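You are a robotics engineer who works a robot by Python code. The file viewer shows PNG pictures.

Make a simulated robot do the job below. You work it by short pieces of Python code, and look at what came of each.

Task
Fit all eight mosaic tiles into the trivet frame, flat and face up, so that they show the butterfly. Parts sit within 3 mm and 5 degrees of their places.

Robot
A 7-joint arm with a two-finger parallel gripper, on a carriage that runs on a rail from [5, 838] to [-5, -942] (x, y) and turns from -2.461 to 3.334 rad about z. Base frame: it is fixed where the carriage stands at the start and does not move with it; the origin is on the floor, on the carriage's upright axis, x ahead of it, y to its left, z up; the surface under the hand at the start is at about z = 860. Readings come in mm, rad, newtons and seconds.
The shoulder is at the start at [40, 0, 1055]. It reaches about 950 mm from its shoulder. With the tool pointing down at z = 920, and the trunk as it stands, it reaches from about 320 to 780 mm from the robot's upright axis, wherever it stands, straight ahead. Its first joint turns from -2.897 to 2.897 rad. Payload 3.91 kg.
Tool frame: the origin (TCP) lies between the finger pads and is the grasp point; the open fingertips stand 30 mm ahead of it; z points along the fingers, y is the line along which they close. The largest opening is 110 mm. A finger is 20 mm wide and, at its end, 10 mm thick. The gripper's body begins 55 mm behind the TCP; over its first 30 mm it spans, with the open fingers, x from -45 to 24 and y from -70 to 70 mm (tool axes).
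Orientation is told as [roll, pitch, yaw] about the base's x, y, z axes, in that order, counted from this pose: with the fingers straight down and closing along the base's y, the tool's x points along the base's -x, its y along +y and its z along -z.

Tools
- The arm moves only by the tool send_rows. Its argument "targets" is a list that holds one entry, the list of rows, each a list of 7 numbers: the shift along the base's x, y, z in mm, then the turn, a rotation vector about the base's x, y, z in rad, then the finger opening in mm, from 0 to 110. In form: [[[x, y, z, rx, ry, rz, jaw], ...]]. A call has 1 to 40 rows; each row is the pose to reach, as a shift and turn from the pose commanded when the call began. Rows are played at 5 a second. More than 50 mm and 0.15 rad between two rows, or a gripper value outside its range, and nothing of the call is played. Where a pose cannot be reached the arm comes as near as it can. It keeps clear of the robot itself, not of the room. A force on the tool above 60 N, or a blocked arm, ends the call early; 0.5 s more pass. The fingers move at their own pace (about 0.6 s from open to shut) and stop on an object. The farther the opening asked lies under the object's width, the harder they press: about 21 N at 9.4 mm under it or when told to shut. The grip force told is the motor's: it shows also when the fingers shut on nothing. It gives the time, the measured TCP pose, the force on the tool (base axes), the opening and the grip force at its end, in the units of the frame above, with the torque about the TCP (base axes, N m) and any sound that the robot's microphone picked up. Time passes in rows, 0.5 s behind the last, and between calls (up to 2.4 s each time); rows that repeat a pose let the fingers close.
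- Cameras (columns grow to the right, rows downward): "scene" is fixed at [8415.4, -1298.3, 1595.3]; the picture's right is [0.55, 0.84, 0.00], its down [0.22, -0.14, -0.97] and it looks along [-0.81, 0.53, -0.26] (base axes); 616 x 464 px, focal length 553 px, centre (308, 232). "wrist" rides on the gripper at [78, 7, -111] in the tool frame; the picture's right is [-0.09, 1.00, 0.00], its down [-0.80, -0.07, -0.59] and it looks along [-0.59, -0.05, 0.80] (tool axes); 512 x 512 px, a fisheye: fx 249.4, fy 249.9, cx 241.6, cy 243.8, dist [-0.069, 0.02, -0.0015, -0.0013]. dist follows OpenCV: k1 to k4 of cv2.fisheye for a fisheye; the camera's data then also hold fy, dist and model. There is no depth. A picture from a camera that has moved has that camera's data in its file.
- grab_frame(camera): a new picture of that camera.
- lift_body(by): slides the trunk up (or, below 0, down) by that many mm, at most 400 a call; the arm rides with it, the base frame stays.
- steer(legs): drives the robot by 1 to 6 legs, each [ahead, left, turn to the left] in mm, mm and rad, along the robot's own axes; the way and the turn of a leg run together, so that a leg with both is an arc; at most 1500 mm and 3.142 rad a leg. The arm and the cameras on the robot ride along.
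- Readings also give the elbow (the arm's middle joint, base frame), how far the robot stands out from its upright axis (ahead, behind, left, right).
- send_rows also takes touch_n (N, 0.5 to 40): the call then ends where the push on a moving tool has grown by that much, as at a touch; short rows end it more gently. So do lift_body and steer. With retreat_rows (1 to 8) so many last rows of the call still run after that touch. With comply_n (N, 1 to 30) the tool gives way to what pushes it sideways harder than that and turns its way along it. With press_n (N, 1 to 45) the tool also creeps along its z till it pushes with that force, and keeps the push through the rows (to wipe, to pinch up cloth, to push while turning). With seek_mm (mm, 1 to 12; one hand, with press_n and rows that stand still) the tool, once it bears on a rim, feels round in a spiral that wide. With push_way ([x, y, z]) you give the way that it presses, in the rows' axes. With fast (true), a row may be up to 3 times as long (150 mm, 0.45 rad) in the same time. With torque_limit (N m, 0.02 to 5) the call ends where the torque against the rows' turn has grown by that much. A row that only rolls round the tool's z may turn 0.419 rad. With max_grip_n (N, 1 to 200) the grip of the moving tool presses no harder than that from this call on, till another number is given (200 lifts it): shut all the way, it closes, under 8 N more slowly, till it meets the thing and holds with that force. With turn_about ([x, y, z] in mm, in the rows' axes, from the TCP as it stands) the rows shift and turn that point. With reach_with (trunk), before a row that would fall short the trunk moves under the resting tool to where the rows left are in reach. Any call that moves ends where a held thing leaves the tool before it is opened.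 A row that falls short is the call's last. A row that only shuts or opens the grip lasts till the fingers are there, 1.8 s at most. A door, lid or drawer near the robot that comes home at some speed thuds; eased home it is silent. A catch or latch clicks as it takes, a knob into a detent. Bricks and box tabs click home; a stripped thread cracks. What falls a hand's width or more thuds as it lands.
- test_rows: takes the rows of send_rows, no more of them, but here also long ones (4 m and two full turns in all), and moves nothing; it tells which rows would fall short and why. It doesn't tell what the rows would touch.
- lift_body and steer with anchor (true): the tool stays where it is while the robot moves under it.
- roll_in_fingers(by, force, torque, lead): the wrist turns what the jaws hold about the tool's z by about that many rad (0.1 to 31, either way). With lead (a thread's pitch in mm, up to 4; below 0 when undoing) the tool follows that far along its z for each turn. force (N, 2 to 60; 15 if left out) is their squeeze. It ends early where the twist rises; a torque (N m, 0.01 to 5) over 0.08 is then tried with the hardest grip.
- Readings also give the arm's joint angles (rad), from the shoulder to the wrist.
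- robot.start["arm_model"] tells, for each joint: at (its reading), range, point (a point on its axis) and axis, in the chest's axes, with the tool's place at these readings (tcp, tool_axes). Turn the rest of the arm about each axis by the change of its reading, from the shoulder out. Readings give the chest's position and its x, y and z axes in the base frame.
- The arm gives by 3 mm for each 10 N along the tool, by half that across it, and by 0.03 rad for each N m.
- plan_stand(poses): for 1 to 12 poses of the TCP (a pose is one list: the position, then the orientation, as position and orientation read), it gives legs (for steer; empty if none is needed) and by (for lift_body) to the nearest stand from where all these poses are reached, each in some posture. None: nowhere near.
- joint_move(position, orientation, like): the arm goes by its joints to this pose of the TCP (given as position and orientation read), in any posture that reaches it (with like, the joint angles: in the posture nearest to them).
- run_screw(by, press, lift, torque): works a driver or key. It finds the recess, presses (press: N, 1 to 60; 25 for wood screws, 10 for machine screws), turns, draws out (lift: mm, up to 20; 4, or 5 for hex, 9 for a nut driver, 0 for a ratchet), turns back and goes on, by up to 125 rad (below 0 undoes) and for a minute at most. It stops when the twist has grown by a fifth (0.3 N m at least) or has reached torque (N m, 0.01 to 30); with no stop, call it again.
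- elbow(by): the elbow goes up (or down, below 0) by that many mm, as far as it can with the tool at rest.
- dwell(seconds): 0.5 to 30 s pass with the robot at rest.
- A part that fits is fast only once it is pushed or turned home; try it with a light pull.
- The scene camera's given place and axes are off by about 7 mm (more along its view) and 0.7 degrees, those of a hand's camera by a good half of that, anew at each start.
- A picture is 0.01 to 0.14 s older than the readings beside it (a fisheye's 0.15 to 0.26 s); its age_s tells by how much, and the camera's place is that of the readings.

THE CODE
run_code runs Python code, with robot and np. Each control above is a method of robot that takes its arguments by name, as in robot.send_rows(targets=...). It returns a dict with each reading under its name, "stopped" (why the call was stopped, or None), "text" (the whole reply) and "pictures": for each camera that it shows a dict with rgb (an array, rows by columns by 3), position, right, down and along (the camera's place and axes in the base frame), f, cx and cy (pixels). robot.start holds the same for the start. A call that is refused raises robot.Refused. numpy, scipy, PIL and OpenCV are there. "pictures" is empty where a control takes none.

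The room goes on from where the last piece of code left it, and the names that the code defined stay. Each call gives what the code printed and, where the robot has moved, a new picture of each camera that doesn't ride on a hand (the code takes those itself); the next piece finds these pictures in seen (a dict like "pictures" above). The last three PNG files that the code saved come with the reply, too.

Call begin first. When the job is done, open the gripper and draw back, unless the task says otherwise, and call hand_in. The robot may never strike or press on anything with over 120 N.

Request:
begin()

```text
The code runs in /workdir/runs/start0.
t: 0.0
position: [488.5, 62.8, 1114.5]
orientation: [0.001, 0.0, 0.0]
ft_force: [-0.4, -0.1, 0.0]
wrist_torque: [0.0, -0.01, 0.02]
gripper_width: 109.7
grip_force: 0.0
joint angles: [-0.026, 0.182, 0.131, 1.784, -0.026, 1.178, 0.164]
elbow: [142.8, 6.6, 1422.4]
trunk travel left (down, up): [-500.0, 90.0]
robot x, y, heading: [2.6, -3.4, 0.002]
stands out: [534.0, 209.0, 1049.0, 1152.0]
chest position: [0.1, 0.5, 1053.6]
chest axes: [[1.0, 0.0, 0.0], [0.0, 1.0, 0.0], [0.0, 0.0, 1.0]]
at 0 s; pictures: scene
```

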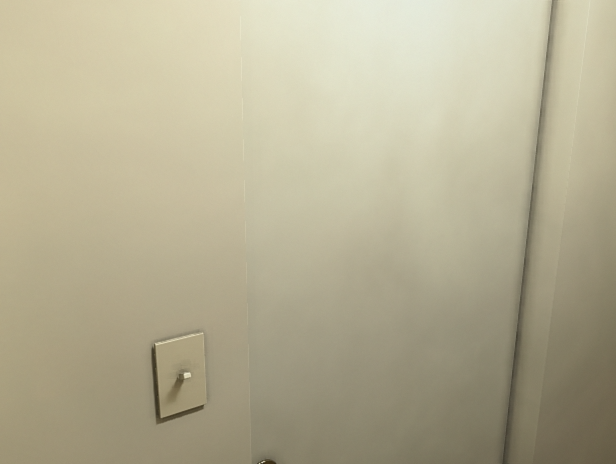

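```python
from PIL import Image
import cv2, json
print({k:v for k,v in robot.start.items() if k not in ('pictures',)})
r=robot.grab_frame(camera='wrist')
print(r['text'])
p=r['pictures']['wrist']
print({k:v for k,v in p.items() if k!='rgb'})
Image.fromarray(p['rgb']).resize((1024,1024),Image.LANCZOS).save('w0.png')
```

```text
{'stopped': None, 'text': 't: 0.0\nposition: [488.5, 62.8, 1114.5]\norientation: [0.001, 0.0, 0.0]\nft_force: [-0.4, -0.1, 0.0]\nwrist_torque: [0.0, -0.01, 0.02]\ngripper_width: 109.7\ngrip_force: 0.0\njoint angles: [-0.026, 0.182, 0.131, 1.784, -0.026, 1.178, 0.164]\nelbow: [142.8, 6.6, 1422.4]\ntrunk travel left (down, up): [-500.0, 90.0]\nrobot x, y, heading: [2.6, -3.4, 0.002]\nstands out: [534.0, 209.0, 1049.0, 1152.0]\nchest position: [0.1, 0.5, 1053.6]\nchest axes: [[1.0, 0.0, 0.0], [0.0, 1.0, 0.0], [0.0, 0.0, 1.0]]', 't': 0.0, 'position': [488.5, 62.8, 1114.5], 'orientation': [0.001, 0.0, 0.0], 'ft_force': [-0.4, -0.1, 0.0], 'wrist_torque': [0.0, -0.01, 0.02], 'gripper_width': 109.7, 'grip_force': 0.0, 'joint angles': [-0.026, 0.182, 0.131, 1.784, -0.026, 1.178, 0.164], 'elbow': [142.8, 6.6, 1422.4], 'trunk travel left (down, up)': [-500.0, 90.0], 'robot x, y, heading': [2.6, -3.4, 0.002], 'stands out': [534.0, 209.0, 1049.0, 1152.0], 'chest position': [0.1, 0.5, 1053.6], 'chest axes': [[1.0, 0.0, 0.0], [0.0, 1.0, 0.0], [0.0, 0.0, 1.0]], 'arm_model': {'at': [-0.02583, 0.18134, 0.13003, 1.78408, -0.02548, 1.17775, 0.16389], 'range': [[-2.86234, 2.86234], [-1.46608, 2.05949], [-2.56563, 2.56563], [0.03491, 2.56563], [-2.86234, 2.86234], [-2.00713, 2.00713], [-3.00197, 3.00197]], 'point': [[40.0, 0.0, -160.0], [40.0, 0.0, 0.0], [60.5, 0.5, 112.1], [145.2, 7.6, 367.0], [264.6, 26.3, 357.8], [487.8, 63.1, 264.1], [487.8, 63.1, 194.1]], 'axis':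 [[0.0, 0.0, -1.0], [-0.0257, 0.9997, 0.0], [0.1802, 0.0046, 0.9836], [-0.153, 0.9879, 0.0234], [0.9115, 0.1503, -0.383], [-0.1627, 0.9867, -0.0002], [0.0001, -0.0002, -1.0]], 'slides': [False, False, False, False, False, False, False], 'tcp': [487.8, 63.1, 59.1], 'tool_axes': [[-1.0, 0.0005, -0.0001], [0.0005, 1.0, -0.0002], [0.0001, -0.0002, -1.0]]}}
taken
{'position': array([ 409.3,   68.8, 1225.6]), 'right': array([ 8.800e-02,  9.961e-01, -3.000e-04]), 'down': array([ 0.8017, -0.0706,  0.5935]), 'along': array([ 0.5912, -0.0525, -0.8048]), 'f': 249.4, 'cx': 241.6, 'cy': 243.8, 'fy': 249.9, 'dist': array([-0.069 ,  0.02  , -0.0015, -0.0013]), 'model': 'fisheye', 'age_s': 0.167}
at 0 s; pictures: w0.png
```

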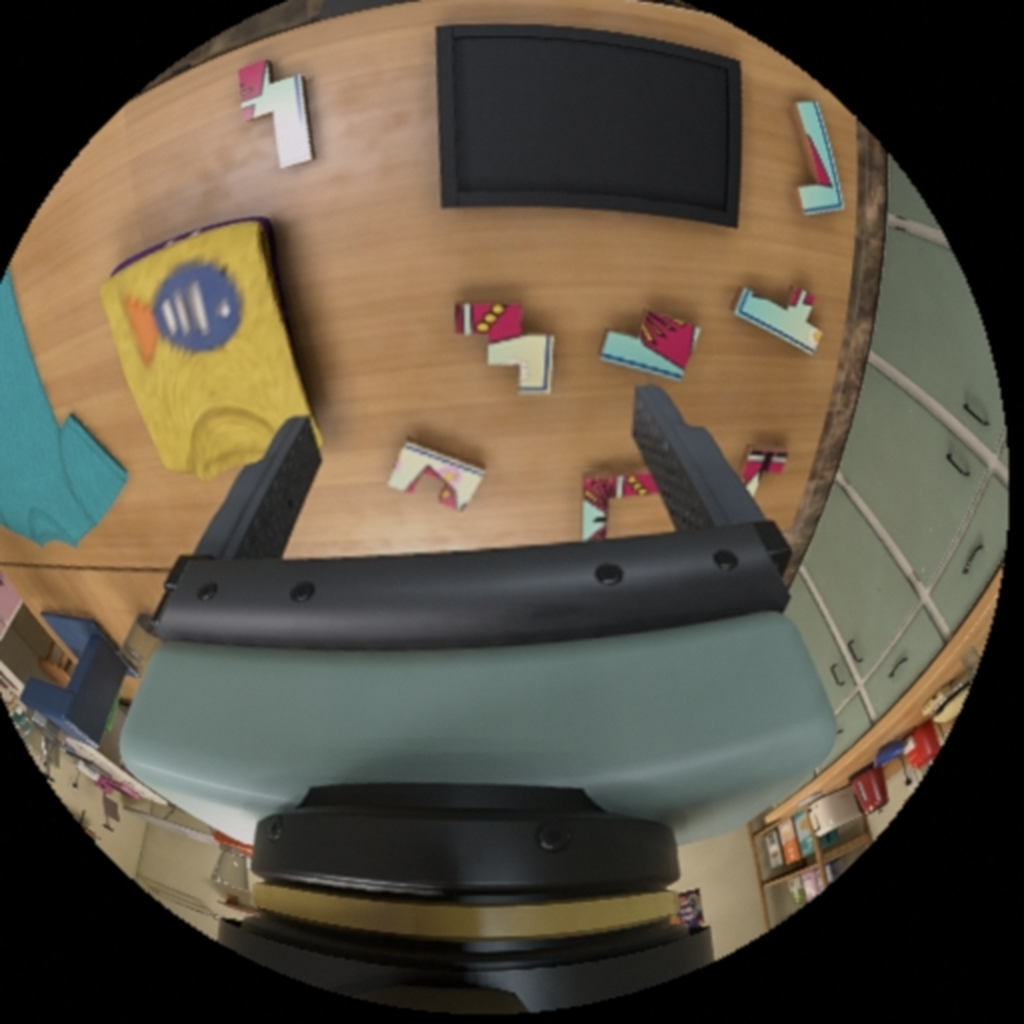

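```python
from scipy.spatial.transform import Rotation as Rot
import time
def proj(p,P):
    P=np.asarray(P,float); d=P-p['position']
    x=d@p['right']; y=d@p['down']; z=d@p['along']
    r=np.hypot(x,y)+1e-12; th=np.arctan2(r,z); k=p['dist']
    td=th*(1+k[0]*th**2+k[1]*th**4+k[2]*th**6+k[3]*th**8)
    return np.stack([p['cx']+p['f']*td*x/r, p['cy']+p['fy']*td*y/r],-1)
def ray(p,uv):
    uv=np.asarray(uv,float); a=(uv[...,0]-p['cx'])/p['f']; b=(uv[...,1]-p['cy'])/p['fy']
    td=np.hypot(a,b)+1e-12; th=td.copy(); k=p['dist']
    for _ in range(15):
        f=th*(1+k[0]*th**2+k[1]*th**4+k[2]*th**6+k[3]*th**8)-td
        df=1+3*k[0]*th**2+5*k[1]*th**4+7*k[2]*th**6+9*k[3]*th**8
        th=th-f/df
    s=np.sin(th)/td
    return (a*s)[...,None]*p['right']+(b*s)[...,None]*p['down']+np.cos(th)[...,None]*p['along']
def unproj(p,uv,z):
    d=ray(p,uv); t=(z-p['position'][2])/d[...,2]
    return p['position']+t[...,None]*d
# ortho: image up = +x, image right = -y
def ortho(p,x0,x1,y0,y1,z,s=2,interp=cv2.INTER_CUBIC):
    xs=x1-(np.arange(int((x1-x0)*s))+.5)/s; ys=y1-(np.arange(int((y1-y0)*s))+.5)/s
    X,Y=np.meshgrid(xs,ys,indexing='ij')
    uv=proj(p,np.stack([X,Y,np.full_like(X,z)],-1)).astype(np.float32)
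    return cv2.remap(p['rgb'],uv[...,0],uv[...,1],interp)
def grid(im,x0,x1,y0,y1,s,step=50,lines=True):
    im=im.copy(); ov=im.copy()
    for x in range(int(np.ceil(x0/step))*step,int(x1)+1,step):
        v=int(round((x1-x)*s-.5))
        cv2.line(ov,(0,v),(im.shape[1] if lines else 12,v),(255,255,255),1)
    for y in range(int(np.ceil(y0/step))*step,int(y1)+1,step):
        u=int(round((y1-y)*s-.5))
        cv2.line(ov,(u,0),(u,im.shape[0] if lines else 12),(255,255,255),1)
    im=cv2.addWeighted(im,.7,ov,.3,0)
    for x in range(int(np.ceil(x0/step))*step,int(x1)+1,step):
        cv2.putText(im,str(x),(2,int((x1-x)*s)-2),0,.4,(0,0,255),1)
    for y in range(int(np.ceil(y0/step))*step,int(y1)+1,step):
        cv2.putText(im,str(y),(int((y1-y)*s)+2,12),0,.4,(0,0,255),1)
    return im
def save(im,n): Image.fromarray(im).save(n)
p0=p
save(grid(ortho(p,300,850,-250,450,860,1.6),300,850,-250,450,1.6),'o0.png')
```

```text
at 0 s; pictures: o0.png
```

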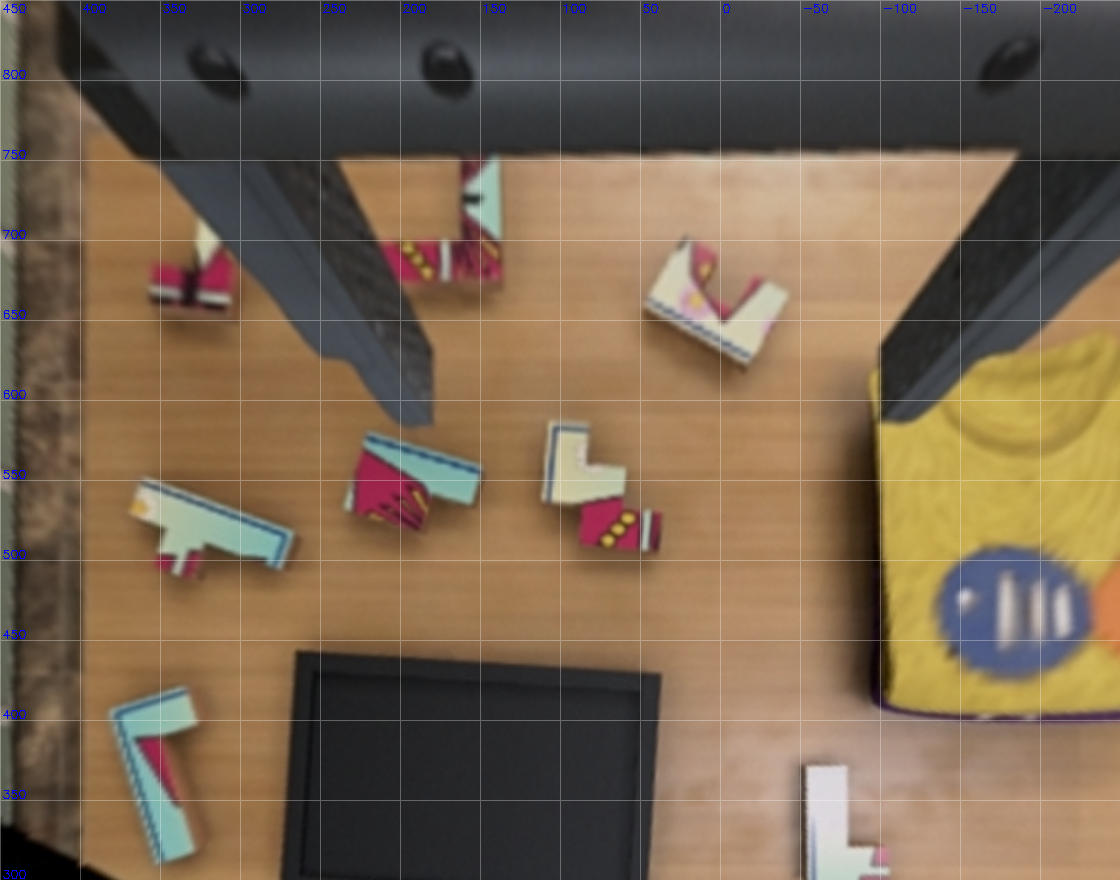

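```python
R0=np.diag([-1.,1,-1])
def Rof(o): return Rot.from_euler('xyz',o).as_matrix()@R0
S={'last':robot.start,'jaw':110.}
def upd(r):
    if 'position' in r: S['last']=r
    return r
def cur(): return np.array(S['last']['position'],float),Rof(S['last']['orientation'])
def brief(r):
    print('pos',r['position'],'ori',r['orientation'],'F',r['ft_force'],'T',r['wrist_torque'],'w',r['gripper_width'],'g',r['grip_force'],'stop',r['stopped'],'t',r['t'])
    for l in r['text'].split('\n'):
        if not any(l.startswith(k) for k in ('t:','position','orientation','ft_force','wrist_torque','gripper_width','grip_force','joint angles','elbow','trunk travel','robot x','stands out','chest')): print('   >',l)
def mkrows(pos,ori,jaw=None,step=35,astep=.12,hold=1):
    P,R=cur(); d=np.array(pos,float)-P
    rv=Rot.from_matrix(Rof(ori)@R.T).as_rotvec()
    n=max(1,int(np.ceil(np.linalg.norm(d)/step)),int(np.ceil(np.linalg.norm(rv)/astep)))
    j=S['jaw'] if jaw is None else jaw
    rows=[[*(d*(i+1)/n),*(rv*(i+1)/n),j] for i in range(n)]
    rows+= [rows[-1]]*hold
    return [[float(v) for v in q] for q in rows]
def goto(pos,ori,jaw=None,step=35,astep=.12,hold=1,show=True,**kw):
    rows=mkrows(pos,ori,jaw,step,astep,hold)
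    if jaw is not None: S['jaw']=jaw
    r=upd(robot.send_rows(targets=[rows],**kw))
    if show or r['stopped']: brief(r)
    return r
shots=[]
def shot(tag=''):
    r=robot.grab_frame(camera='wrist'); p=dict(r['pictures']['wrist'])
    p['tcp'],p['R']=cur(); p['tag']=tag; p['jaw']=S['last']['gripper_width']
    shots.append(p); return p
p0=dict(p0); p0['tcp'],p0['R']=cur(); p0['tag']='start'; p0['jaw']=109.7; shots.append(p0)
for pos,ori in [([420,150,1020],[0,0,0]),([600,150,1020],[0,.3,0]),([420,-50,1020],[0,0,0]),([420,320,1020],[0,0,0])]:
    print(robot.test_rows(targets=[mkrows(pos,ori)])['text'])
r=goto([450,150,1030],[0,0,0]); print(r['text'])
p=shot()
save(cv2.resize(p['rgb'],None,fx=2,fy=2,interpolation=cv2.INTER_CUBIC),'w.png')
save(grid(ortho(p,250,600,-130,400,865,2),250,600,-130,400,2),'o0.png')
```

```text
every row is in reach
every row is in reach
every row is in reach
every row is in reach
pos [449.1, 149.2, 1029.9] ori [-0.001, 0.0, 0.0] F [-0.6, 0.1, -0.7] T [-0.01, -0.02, -0.01] w 109.7 g 0.0 stop None t 1.4
   > joints allow a turn about the tool's z of: [2.793, -4.363]
t: 1.4
position: [449.1, 149.2, 1029.9]
orientation: [-0.001, 0.0, 0.0]
ft_force: [-0.6, 0.1, -0.7]
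wrist_torque: [-0.01, -0.02, -0.01]
gripper_width: 109.7
grip_force: 0.0
joint angles: [-0.176, 0.229, 0.201, 1.976, -0.058, 0.941, 0.405]
elbow: [158.9, 26.7, 1417.5]
joints allow a turn about the tool's z of: [2.793, -4.363]
trunk travel left (down, up): [-500.0, 90.0]
robot x, y, heading: [2.6, -3.4, 0.002]
stands out: [504.0, 209.0, 1049.0, 1152.0]
chest position: [0.0, 0.4, 1053.6]
chest axes: [[1.0, 0.0, 0.0001], [0.0, 1.0, 0.0001], [-0.0001, -0.0001, 1.0]]
at 1 s; pictures: scene, w.png, o0.png
```

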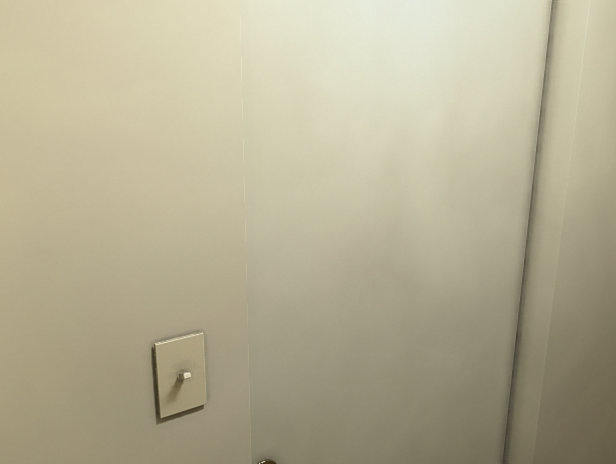

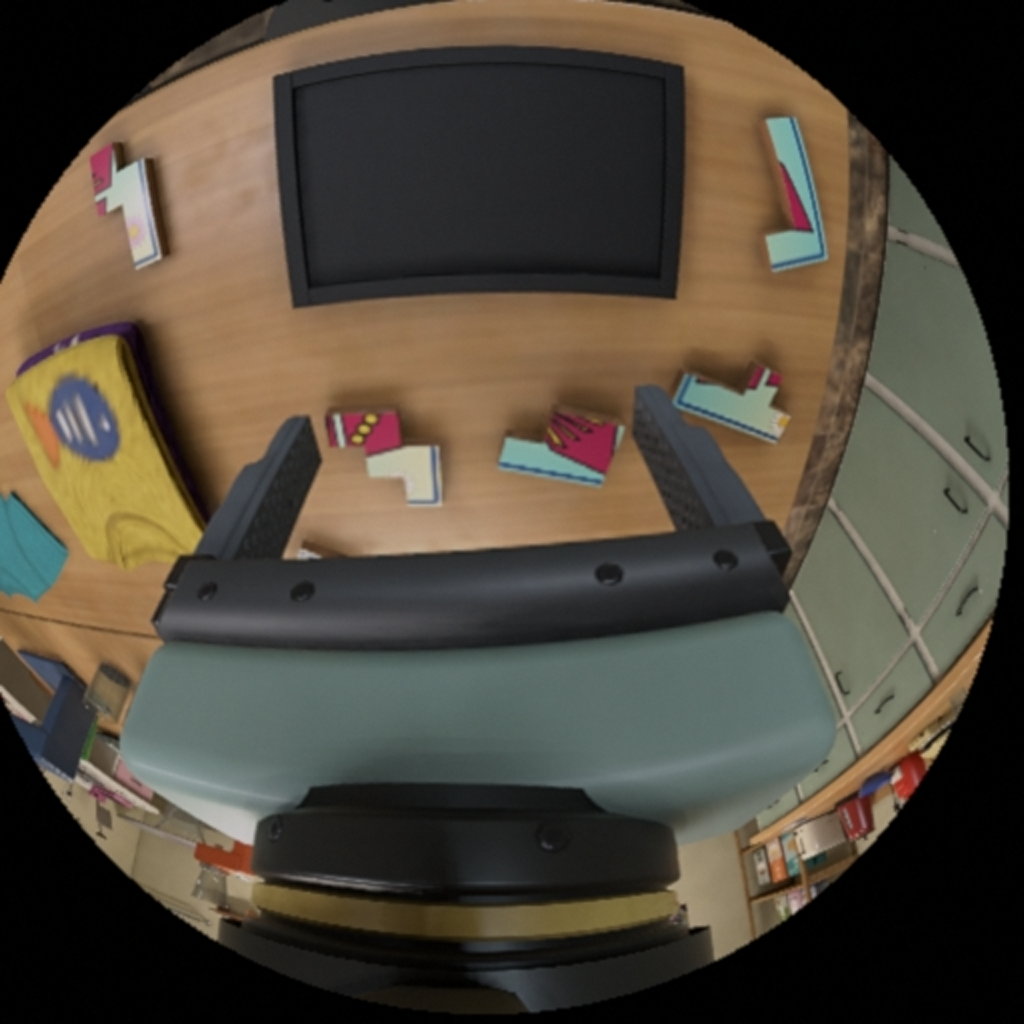

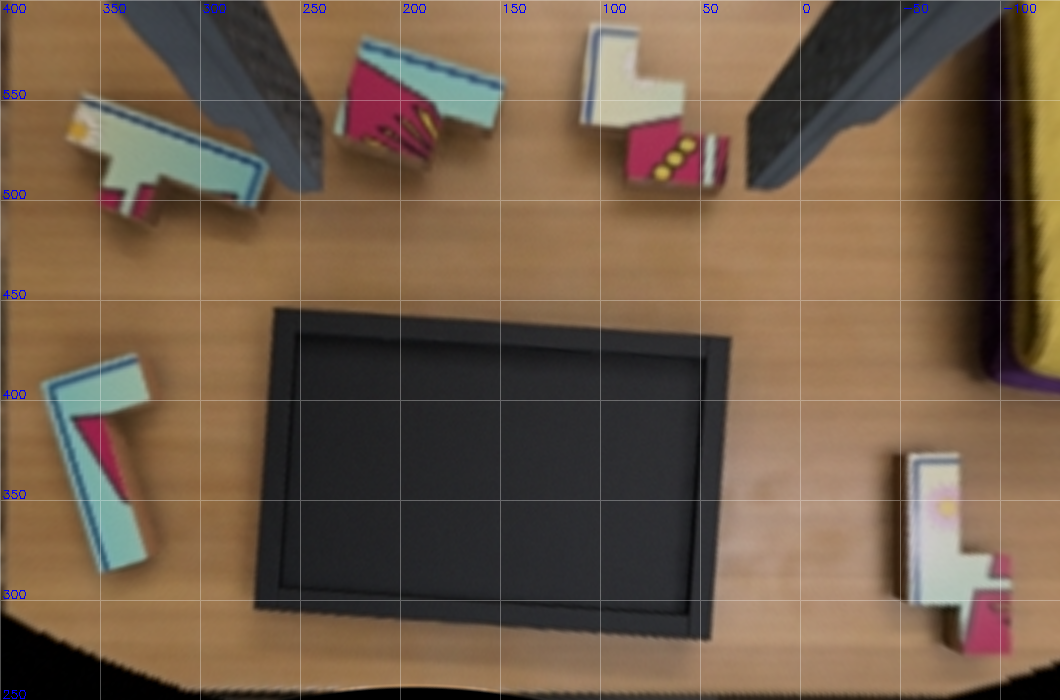

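```python
T0={'L':(368,352),'Y':(520,315),'P':(548,195),'W':(545,75),'N':(325,-80),'U':(660,5),'V':(715,170),'T':(700,330)}
views={}
for k in ['L','Y','T','V','P','W','U','N']:
    x,y=T0[k]
    z=960 if k!='N' else 985
    r=goto([x+45,y,z],[0,0,0],hold=2)
    views[k]=shot(k)
ims=[]
for k in T0:
    x,y=T0[k]
    im=ortho(views[k],x-65,x+65,y-65,y+65,868,3); im=grid(im,x-65,x+65,y-65,y+65,3,25,False); cv2.putText(im,k,(20,380),0,1,(255,255,255),2); ims.append(im)
save(np.vstack([np.hstack(ims[:4]),np.hstack(ims[4:])]),'o0.png')
save(cv2.resize(views['V']['rgb'],None,fx=2,fy=2,interpolation=cv2.INTER_CUBIC),'w.png')
```

```text
pos [411.1, 351.6, 960.7] ori [-0.001, 0.0, -0.002] F [0.4, 0.1, 0.7] T [0.01, 0.01, 0.01] w 109.7 g 0.2 stop None t 3.2
   > mean force: [-0.5, 0.35, -0.16]
   > joints allow a turn about the tool's z of: [3.142, -4.538]
pos [566.5, 318.9, 960.4] ori [0.001, 0.0, 0.0] F [0.8, 0.5, 0.0] T [0.03, -0.01, 0.02] w 109.7 g 0.0 stop None t 5.0
   > mean force: [0.35, 0.15, 0.11]
   > joints allow a turn about the tool's z of: [2.967, -4.189]
pos [700.9, 324.2, 958.4] ori [0.001, 0.0, 0.0] F [-0.6, 0.2, -0.8] T [-0.05, -0.02, 0.03] w 109.7 g 0.2 stop None t 6.5
   > out of reach, approached as far as the arm can: row 5 (row 5: the arm is stretched; short by 16.0 mm and 0.0 rad)
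   > joints allow a turn about the tool's z of: [2.443, -3.491]
pos [755.1, 171.4, 957.3] ori [0.001, 0.0, 0.0] F [0.0, 0.4, 0.1] T [-0.01, -0.03, 0.0] w 109.7 g 0.0 stop None t 8.1
   > mean force: [0.38, -0.47, 0.04]
   > joints allow a turn about the tool's z of: [2.793, -3.316]
pos [596.3, 196.0, 965.4] ori [0.001, -0.002, 0.0] F [0.2, -1.2, 0.7] T [0.0, 0.0, 0.01] w 109.7 g 0.1 stop None t 9.9
   > mean force: [-0.25, -0.15, -0.33]
   > joints allow a turn about the tool's z of: [3.316, -4.014]
pos [592.6, 72.8, 959.4] ori [0.002, 0.0, 0.0] F [1.0, 0.5, -0.2] T [-0.04, 0.0, 0.0] w 109.7 g 0.1 stop None t 11.2
   > mean force: [-0.23, -0.27, 0.59]
   > joints allow a turn about the tool's z of: [3.665, -3.84]
pos [701.7, 4.7, 956.2] ori [0.001, 0.002, 0.0] F [0.0, 0.0, -0.3] T [0.02, -0.02, 0.02] w 109.7 g 0.1 stop None t 12.6
   > mean force: [0.3, -0.27, -0.08]
   > joints allow a turn about the tool's z of: [3.316, -3.491]
pos [369.9, -77.9, 984.1] ori [-0.006, -0.002, 0.0] F [-0.9, 0.1, -0.1] T [-0.02, -0.03, 0.0] w 109.7 g 0.0 stop None t 15.2
   > mean force: [-0.35, -0.34, -0.15]
   > joints allow a turn about the tool's z of: [3.142, -2.793]
at 15 s; pictures: scene, o0.png, w.png
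```

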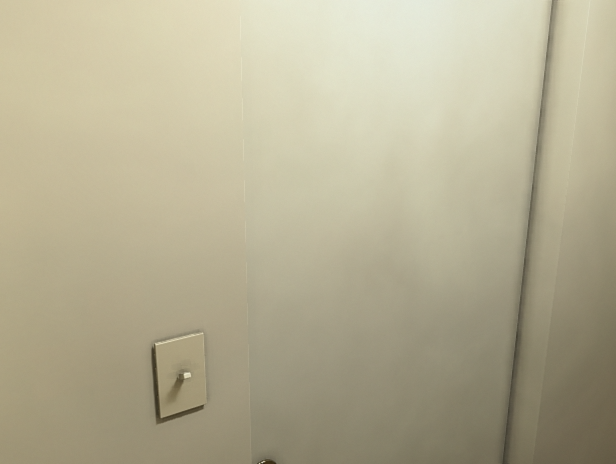

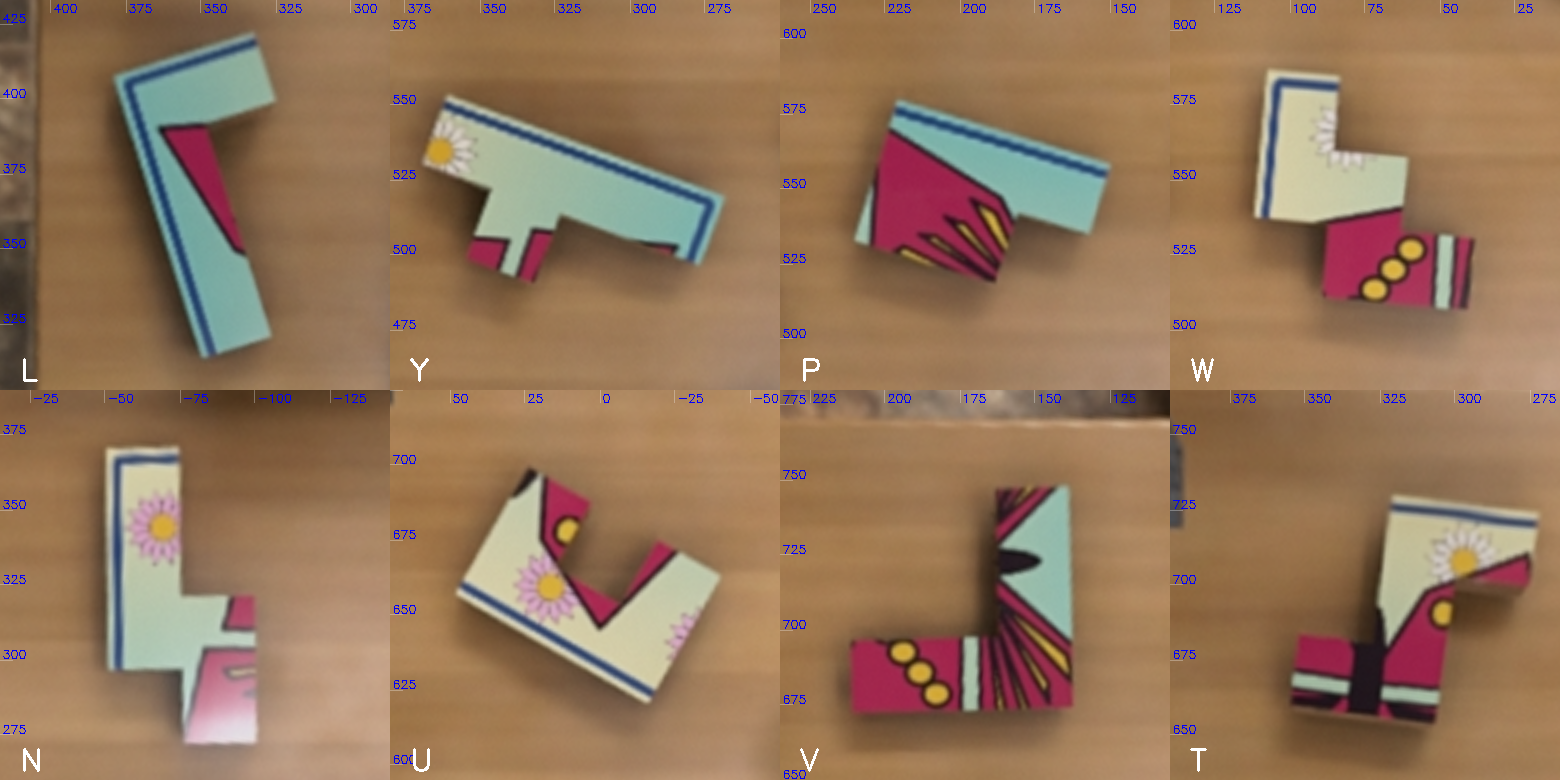

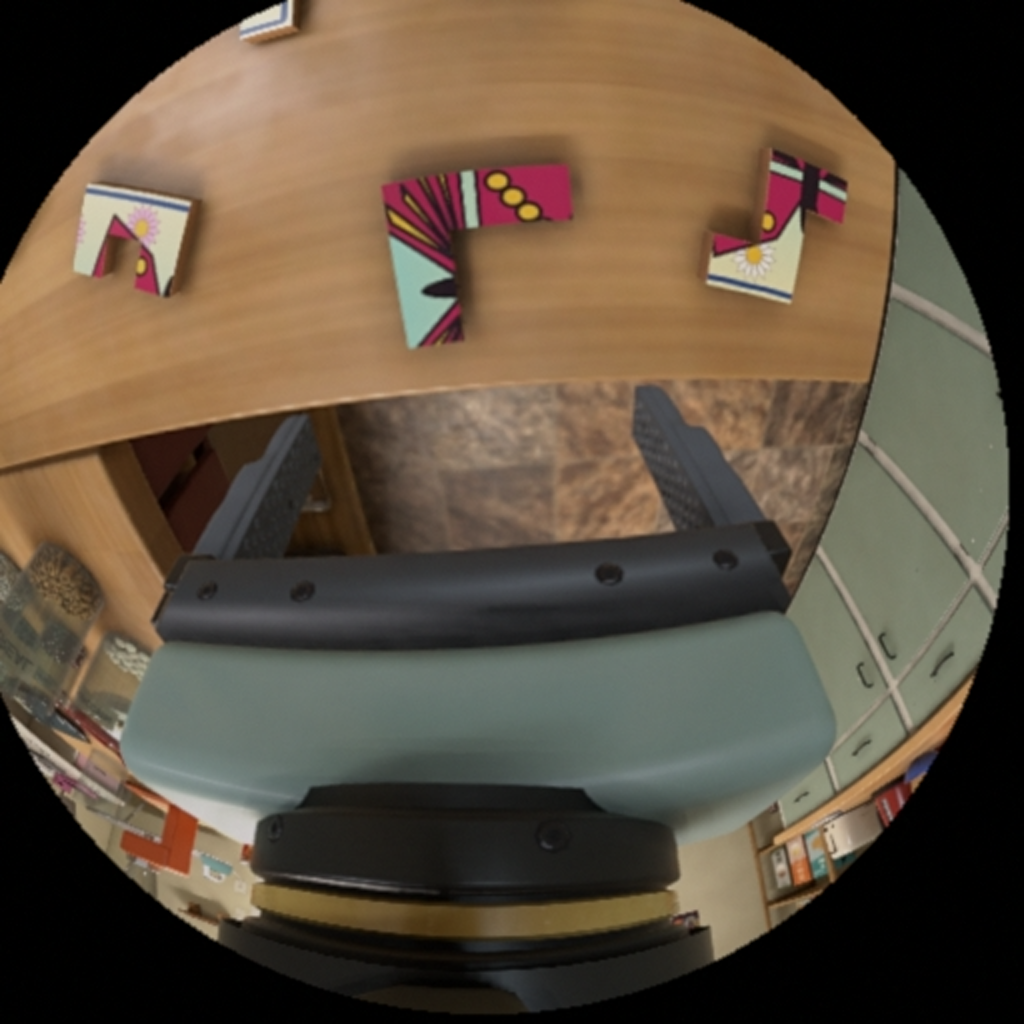

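```python
def fine(pos,ori,tol=.3,n=4,show=True,atol=.003,**kw):
    for i in range(n):
        r=goto(pos,ori,hold=2,show=False,**kw)
        P,R=cur()
        e=np.linalg.norm(P-pos); a=Rot.from_matrix(Rof(ori)@R.T).magnitude()
        if r['stopped'] or (e<tol and a<atol): break
    if show: print('fine',i+1,np.round(P-pos,2),r['position'],r['orientation'],r['stopped'])
    return r
goto([450,50,1000],[0,0,0],show=False)
for pos,ori in [([580,135,960],[0,0,0]),([540,185,960],[0,0,1.57]),([500,135,960],[0,0,2.9]),([540,185,1010],[0,0,1.2]),([580,135,930],[0,0,0]),([540,85,960],[0,0,-1.57]),([500,135,940],[0,0,-2.6]),([530,135,1010],[0,0,-1.0]),([530,135,960],[0,.4,0])]:
    r=fine(np.array(pos,float),ori)
    print(r['joint angles'])
    shot('cal')
ims=[cv2.resize(p['rgb'],None,fx=1,fy=1) for p in shots[-9:]]
save(np.vstack([np.hstack(ims[i:i+3]) for i in (0,3,6)]),'w.png')
```

```text
fine 4 [-2.1 -0.7 -2.2] [577.9, 134.3, 957.8] [0.001, -0.002, 0.002] None
[-0.037, 0.609, 0.29, 1.621, -0.201, 0.939, 0.396]
fine 4 [ 0.1  1.1 -0.3] [540.1, 186.1, 959.7] [-0.003, -0.002, 1.573] None
[0.131, 0.637, 0.672, 1.705, -0.468, 0.96, -0.855]
fine 4 [1.4 1.4 1.2] [501.4, 136.4, 961.2] [0.003, -0.002, 2.902] None
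[0.48, 0.665, 1.025, 1.895, -0.688, 0.986, -2.042]
fine 4 [1.3 0.6 1.2] [541.3, 185.6, 1011.2] [0.0, 0.004, 1.194] None
[0.099, 0.553, 0.627, 1.649, -0.361, 1.061, -0.557]
fine 4 [ 0.3  0.7 -1.2] [580.3, 135.7, 928.8] [0.003, -0.009, 0.004] None
[-0.031, 0.656, 0.3, 1.637, -0.237, 0.876, 0.421]
fine 4 [ 0.7 -0.3 -0.3] [540.7, 84.7, 959.7] [0.004, 0.001, -1.575] None
[-0.213, 0.489, -0.058, 1.805, 0.033, 0.845, 1.714]
fine 4 [-0.6  0.7  0.4] [499.4, 135.7, 940.4] [0.003, -0.005, -2.6] None
[-0.525, 0.478, -0.291, 1.915, 0.183, 0.778, 2.731]
fine 4 [ 1.5 -0.7  0. ] [531.5, 134.3, 1010.0] [0.0, -0.003, -0.992] None
[-0.223, 0.421, 0.059, 1.745, -0.033, 0.976, 1.29]
fine 4 [-0.7 -0.7 -1. ] [529.3, 134.3, 959.0] [-0.002, 0.403, 0.004] None
[-0.044, 0.702, 0.283, 1.499, -0.072, 1.349, 0.323]
at 61 s; pictures: scene, w.png
```

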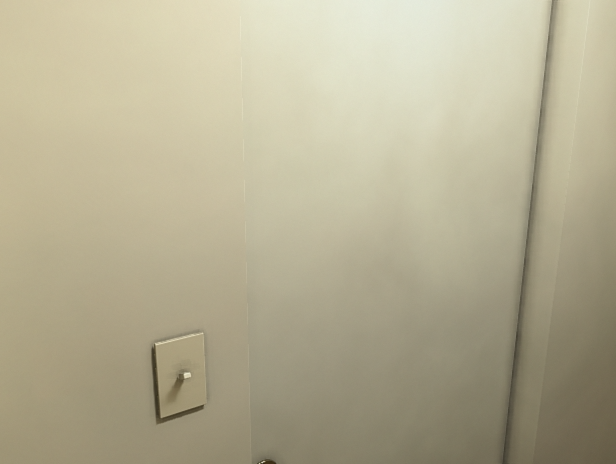

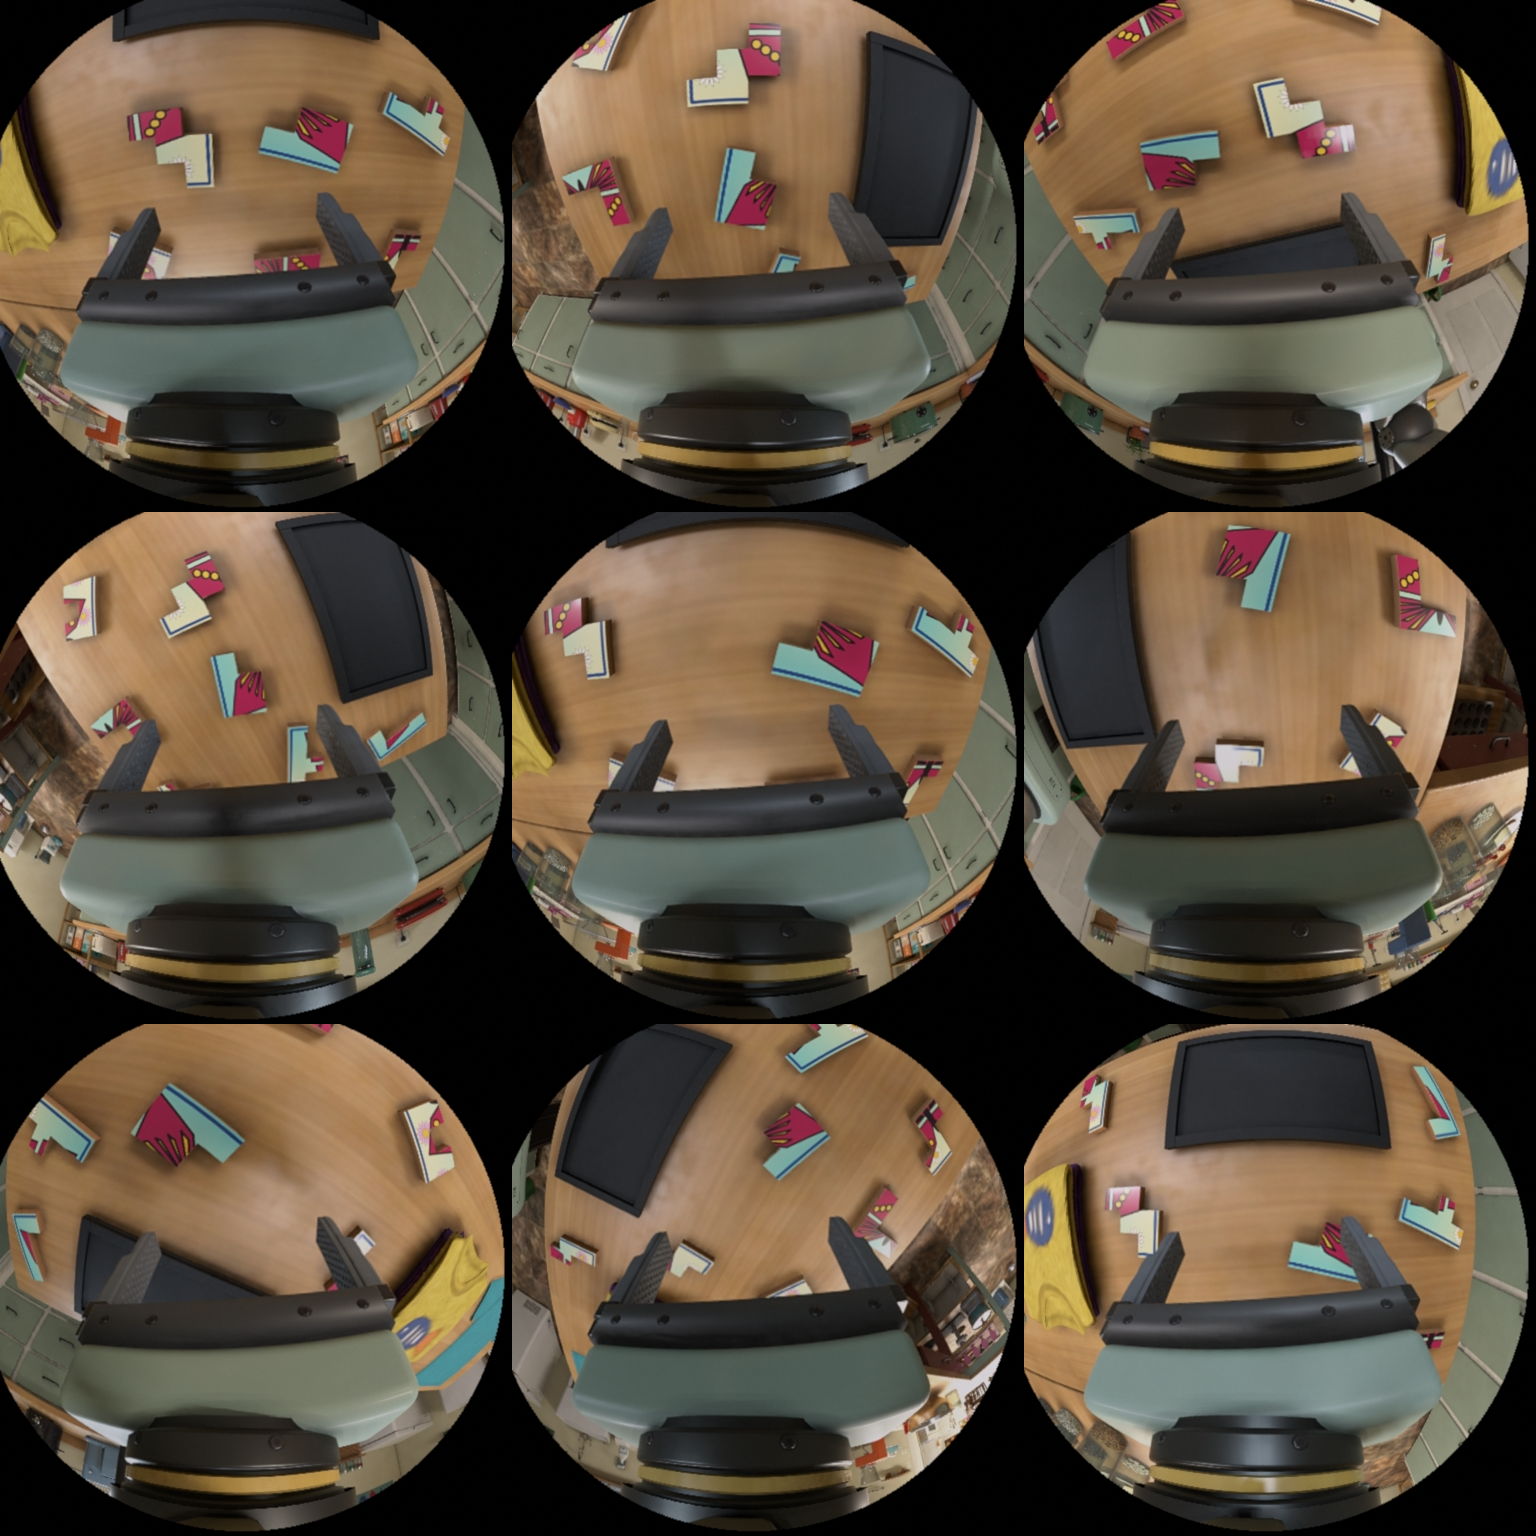

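```python
ims=[]
for i in (-9,-6,-5,-1):
    ims.append(grid(ortho(shots[i],430,720,-130,300,868,1.7),430,720,-130,300,1.7))
save(np.vstack([np.hstack(ims[:2]),np.hstack(ims[2:])]),'o0.png')
print(S['last']['text'])
```

```text
t: 61.0
position: [529.3, 134.3, 959.0]
orientation: [-0.002, 0.403, 0.004]
ft_force: [-0.1, 0.2, 0.8]
mean force: [0.25, 0.12, 0.14]
wrist_torque: [-0.01, 0.02, -0.02]
gripper_width: 109.7
grip_force: 0.1
joint angles: [-0.044, 0.702, 0.283, 1.499, -0.072, 1.349, 0.323]
elbow: [311.5, 23.7, 1321.3]
joints allow a turn about the tool's z of: [3.491, -4.014]
trunk travel left (down, up): [-500.0, 90.0]
robot x, y, heading: [2.6, -3.4, 0.002]
stands out: [670.0, 209.0, 1049.0, 1152.0]
chest position: [-0.2, -0.7, 1054.0]
chest axes: [[1.0, 0.0, 0.0], [0.0, 1.0, 0.0], [0.0, 0.0, 1.0]]
at 61 s; pictures: o0.png
```

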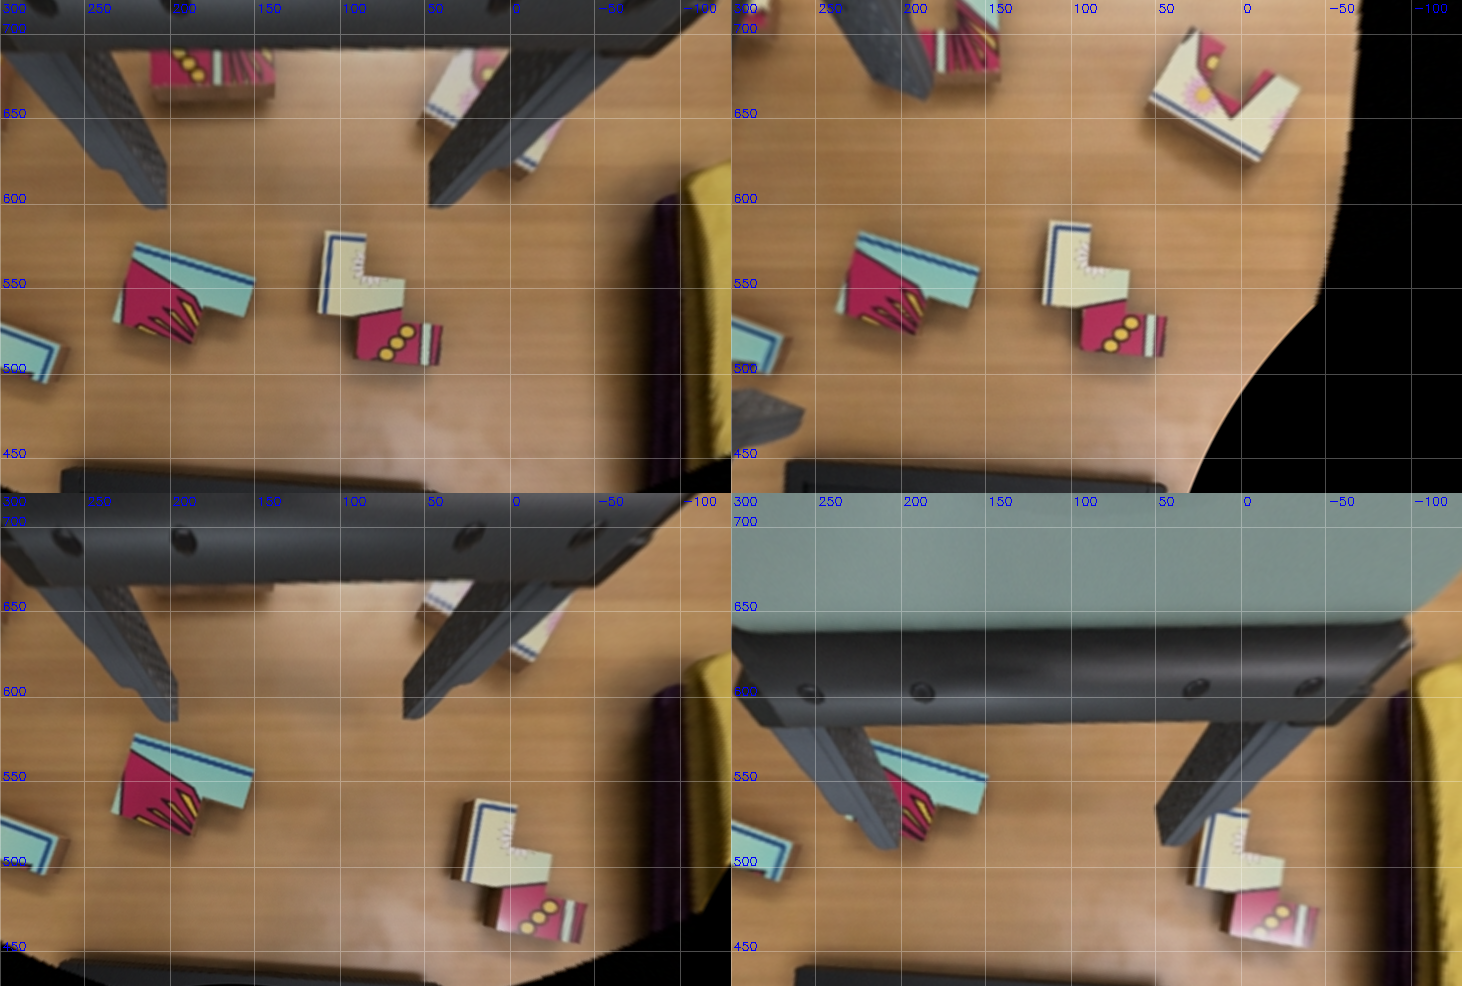

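```python
LAY=["YPPPLLLL","YPPVVVNL","YYWZZVNN","YWWZUVUN","WWZZUUUN"]
CELLS={k:[(c,r) for r in range(5) for c in range(8) if LAY[r][c]==k] for k in 'LYPWNUVZ'}
views['Z']=views['T']; T0['Z']=T0['T']
C=25.
def g2l(g,c=None):
    c=C if c is None else c
    g=np.asarray(g,float); return np.stack([-(g[...,1]-2.5)*c,-(g[...,0]-4)*c],-1)
def R2(t): return np.array([[np.cos(t),-np.sin(t)],[np.sin(t),np.cos(t)]])
def l2w(pose,l): return np.asarray(l)@R2(pose[2]).T+pose[:2]
def w2l(pose,w): return (np.asarray(w)-pose[:2])@R2(pose[2])
def rigid(A,B):
    a=A-A.mean(0); b=B-B.mean(0)
    t=np.arctan2((a[:,0]*b[:,1]-a[:,1]*b[:,0]).sum(),(a*b).sum())
    s=((a@R2(t).T)*b).sum()/(a*a).sum()
    return np.array([*(B.mean(0)-R2(t)@A.mean(0)),t]),s
clk={'L':(0,0,{(8,0):(115,75),(4,0):(204,357),(4,1):(271,336),(8,2):(254,33),(7,2):(276,101)}),
'Y':(390,0,{(0,0):(724,196),(0,4):(447,95),(1,0):(699,264),(1,4):(423,164)}),
'P':(780,0,{(1,0):(897,100),(4,0):(1110,163),(4,1):(1090,234),(1,2):(855,241),(3,2):(996,282)}),
'W':(1170,0,{(0,5):(1268,70),(2,5):(1255,217),(0,4):(1339,76),(3,2):(1468,309),(2,2):(1474,239)}),
'N':(0,390,{(8,5):(107,448),(7,5):(179,447),(8,2):(108,668),(6,1):(255,743),(7,1):(184,743)}),
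'U':(390,390,{(4,5):(457,592),(7,5):(650,702),(7,3):(721,577),(4,3):(529,468)}),
'V':(780,390,{(3,1):(1068,486),(6,1):(1073,706),(6,4):(853,712),(5,4):(852,640),(3,2):(996,489)}),
'Z':(1170,390,{(2,5):(1538,513),(4,5):(1392,495),(5,2):(1291,709),(3,2):(1436,723)})}
TP={}
for k,(ou,ov,d) in clk.items():
    A=g2l(list(d.keys())); px=np.array(list(d.values()),float)
    B=np.stack([T0[k][0]+65-(px[:,1]-ov)/3,T0[k][1]+65-(px[:,0]-ou)/3],-1)
    TP[k],s=rigid(A,B); print(k,np.round(TP[k],2),round(s*25,2),np.round(np.degrees(TP[k][2]),1))
def lgrid(s,m=0):
    a=(np.arange(int((8*C+2*m)*s))+.5)/s-m; b=(np.arange(int((5*C+2*m)*s))+.5)/s-m
    A,B=np.meshgrid(a,b); return np.stack([A,B],-1)
def tmask(k,s,m=0):
    G=lgrid(s,m)/C; M=np.zeros(G.shape[:2],bool)
    for c,r in CELLS[k]: M|=(np.floor(G[...,0])==c)&(np.floor(G[...,1])==r)
    return M
def rect(p,pose,z,s,m=0):
    W=l2w(pose,g2l(lgrid(s,m)/C))
    uv=proj(p,np.concatenate([W,np.full(W.shape[:2]+(1,),z)],-1)).astype(np.float32)
    return cv2.remap(p['rgb'],uv[...,0],uv[...,1],cv2.INTER_CUBIC)
out=np.zeros((625,1000,3),np.uint8)
for k in CELLS:
    M=tmask(k,5); out[M]=rect(views[k],TP[k],868,5)[M]
save(out,'mosaic.png')
```

```text
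L [331.61 290.09   1.87] 24.53 107.4
Y [447.1  360.53  -1.92] 24.5 -110.0
P [ 4.9906e+02  1.6731e+02 -2.9000e-01] 24.64 -16.6
W [482.06  54.83  -1.66] 24.55 -95.1
N [ 309.82 -150.59   -3.13] 24.61 -179.6
U [ 7.1124e+02  1.7570e+01 -5.2000e-01] 24.4 -29.7
V [722.73 175.07  -1.55] 24.45 -88.6
Z [668.35 329.     3.02] 24.67 173.1
at 61 s; pictures: mosaic.png
```

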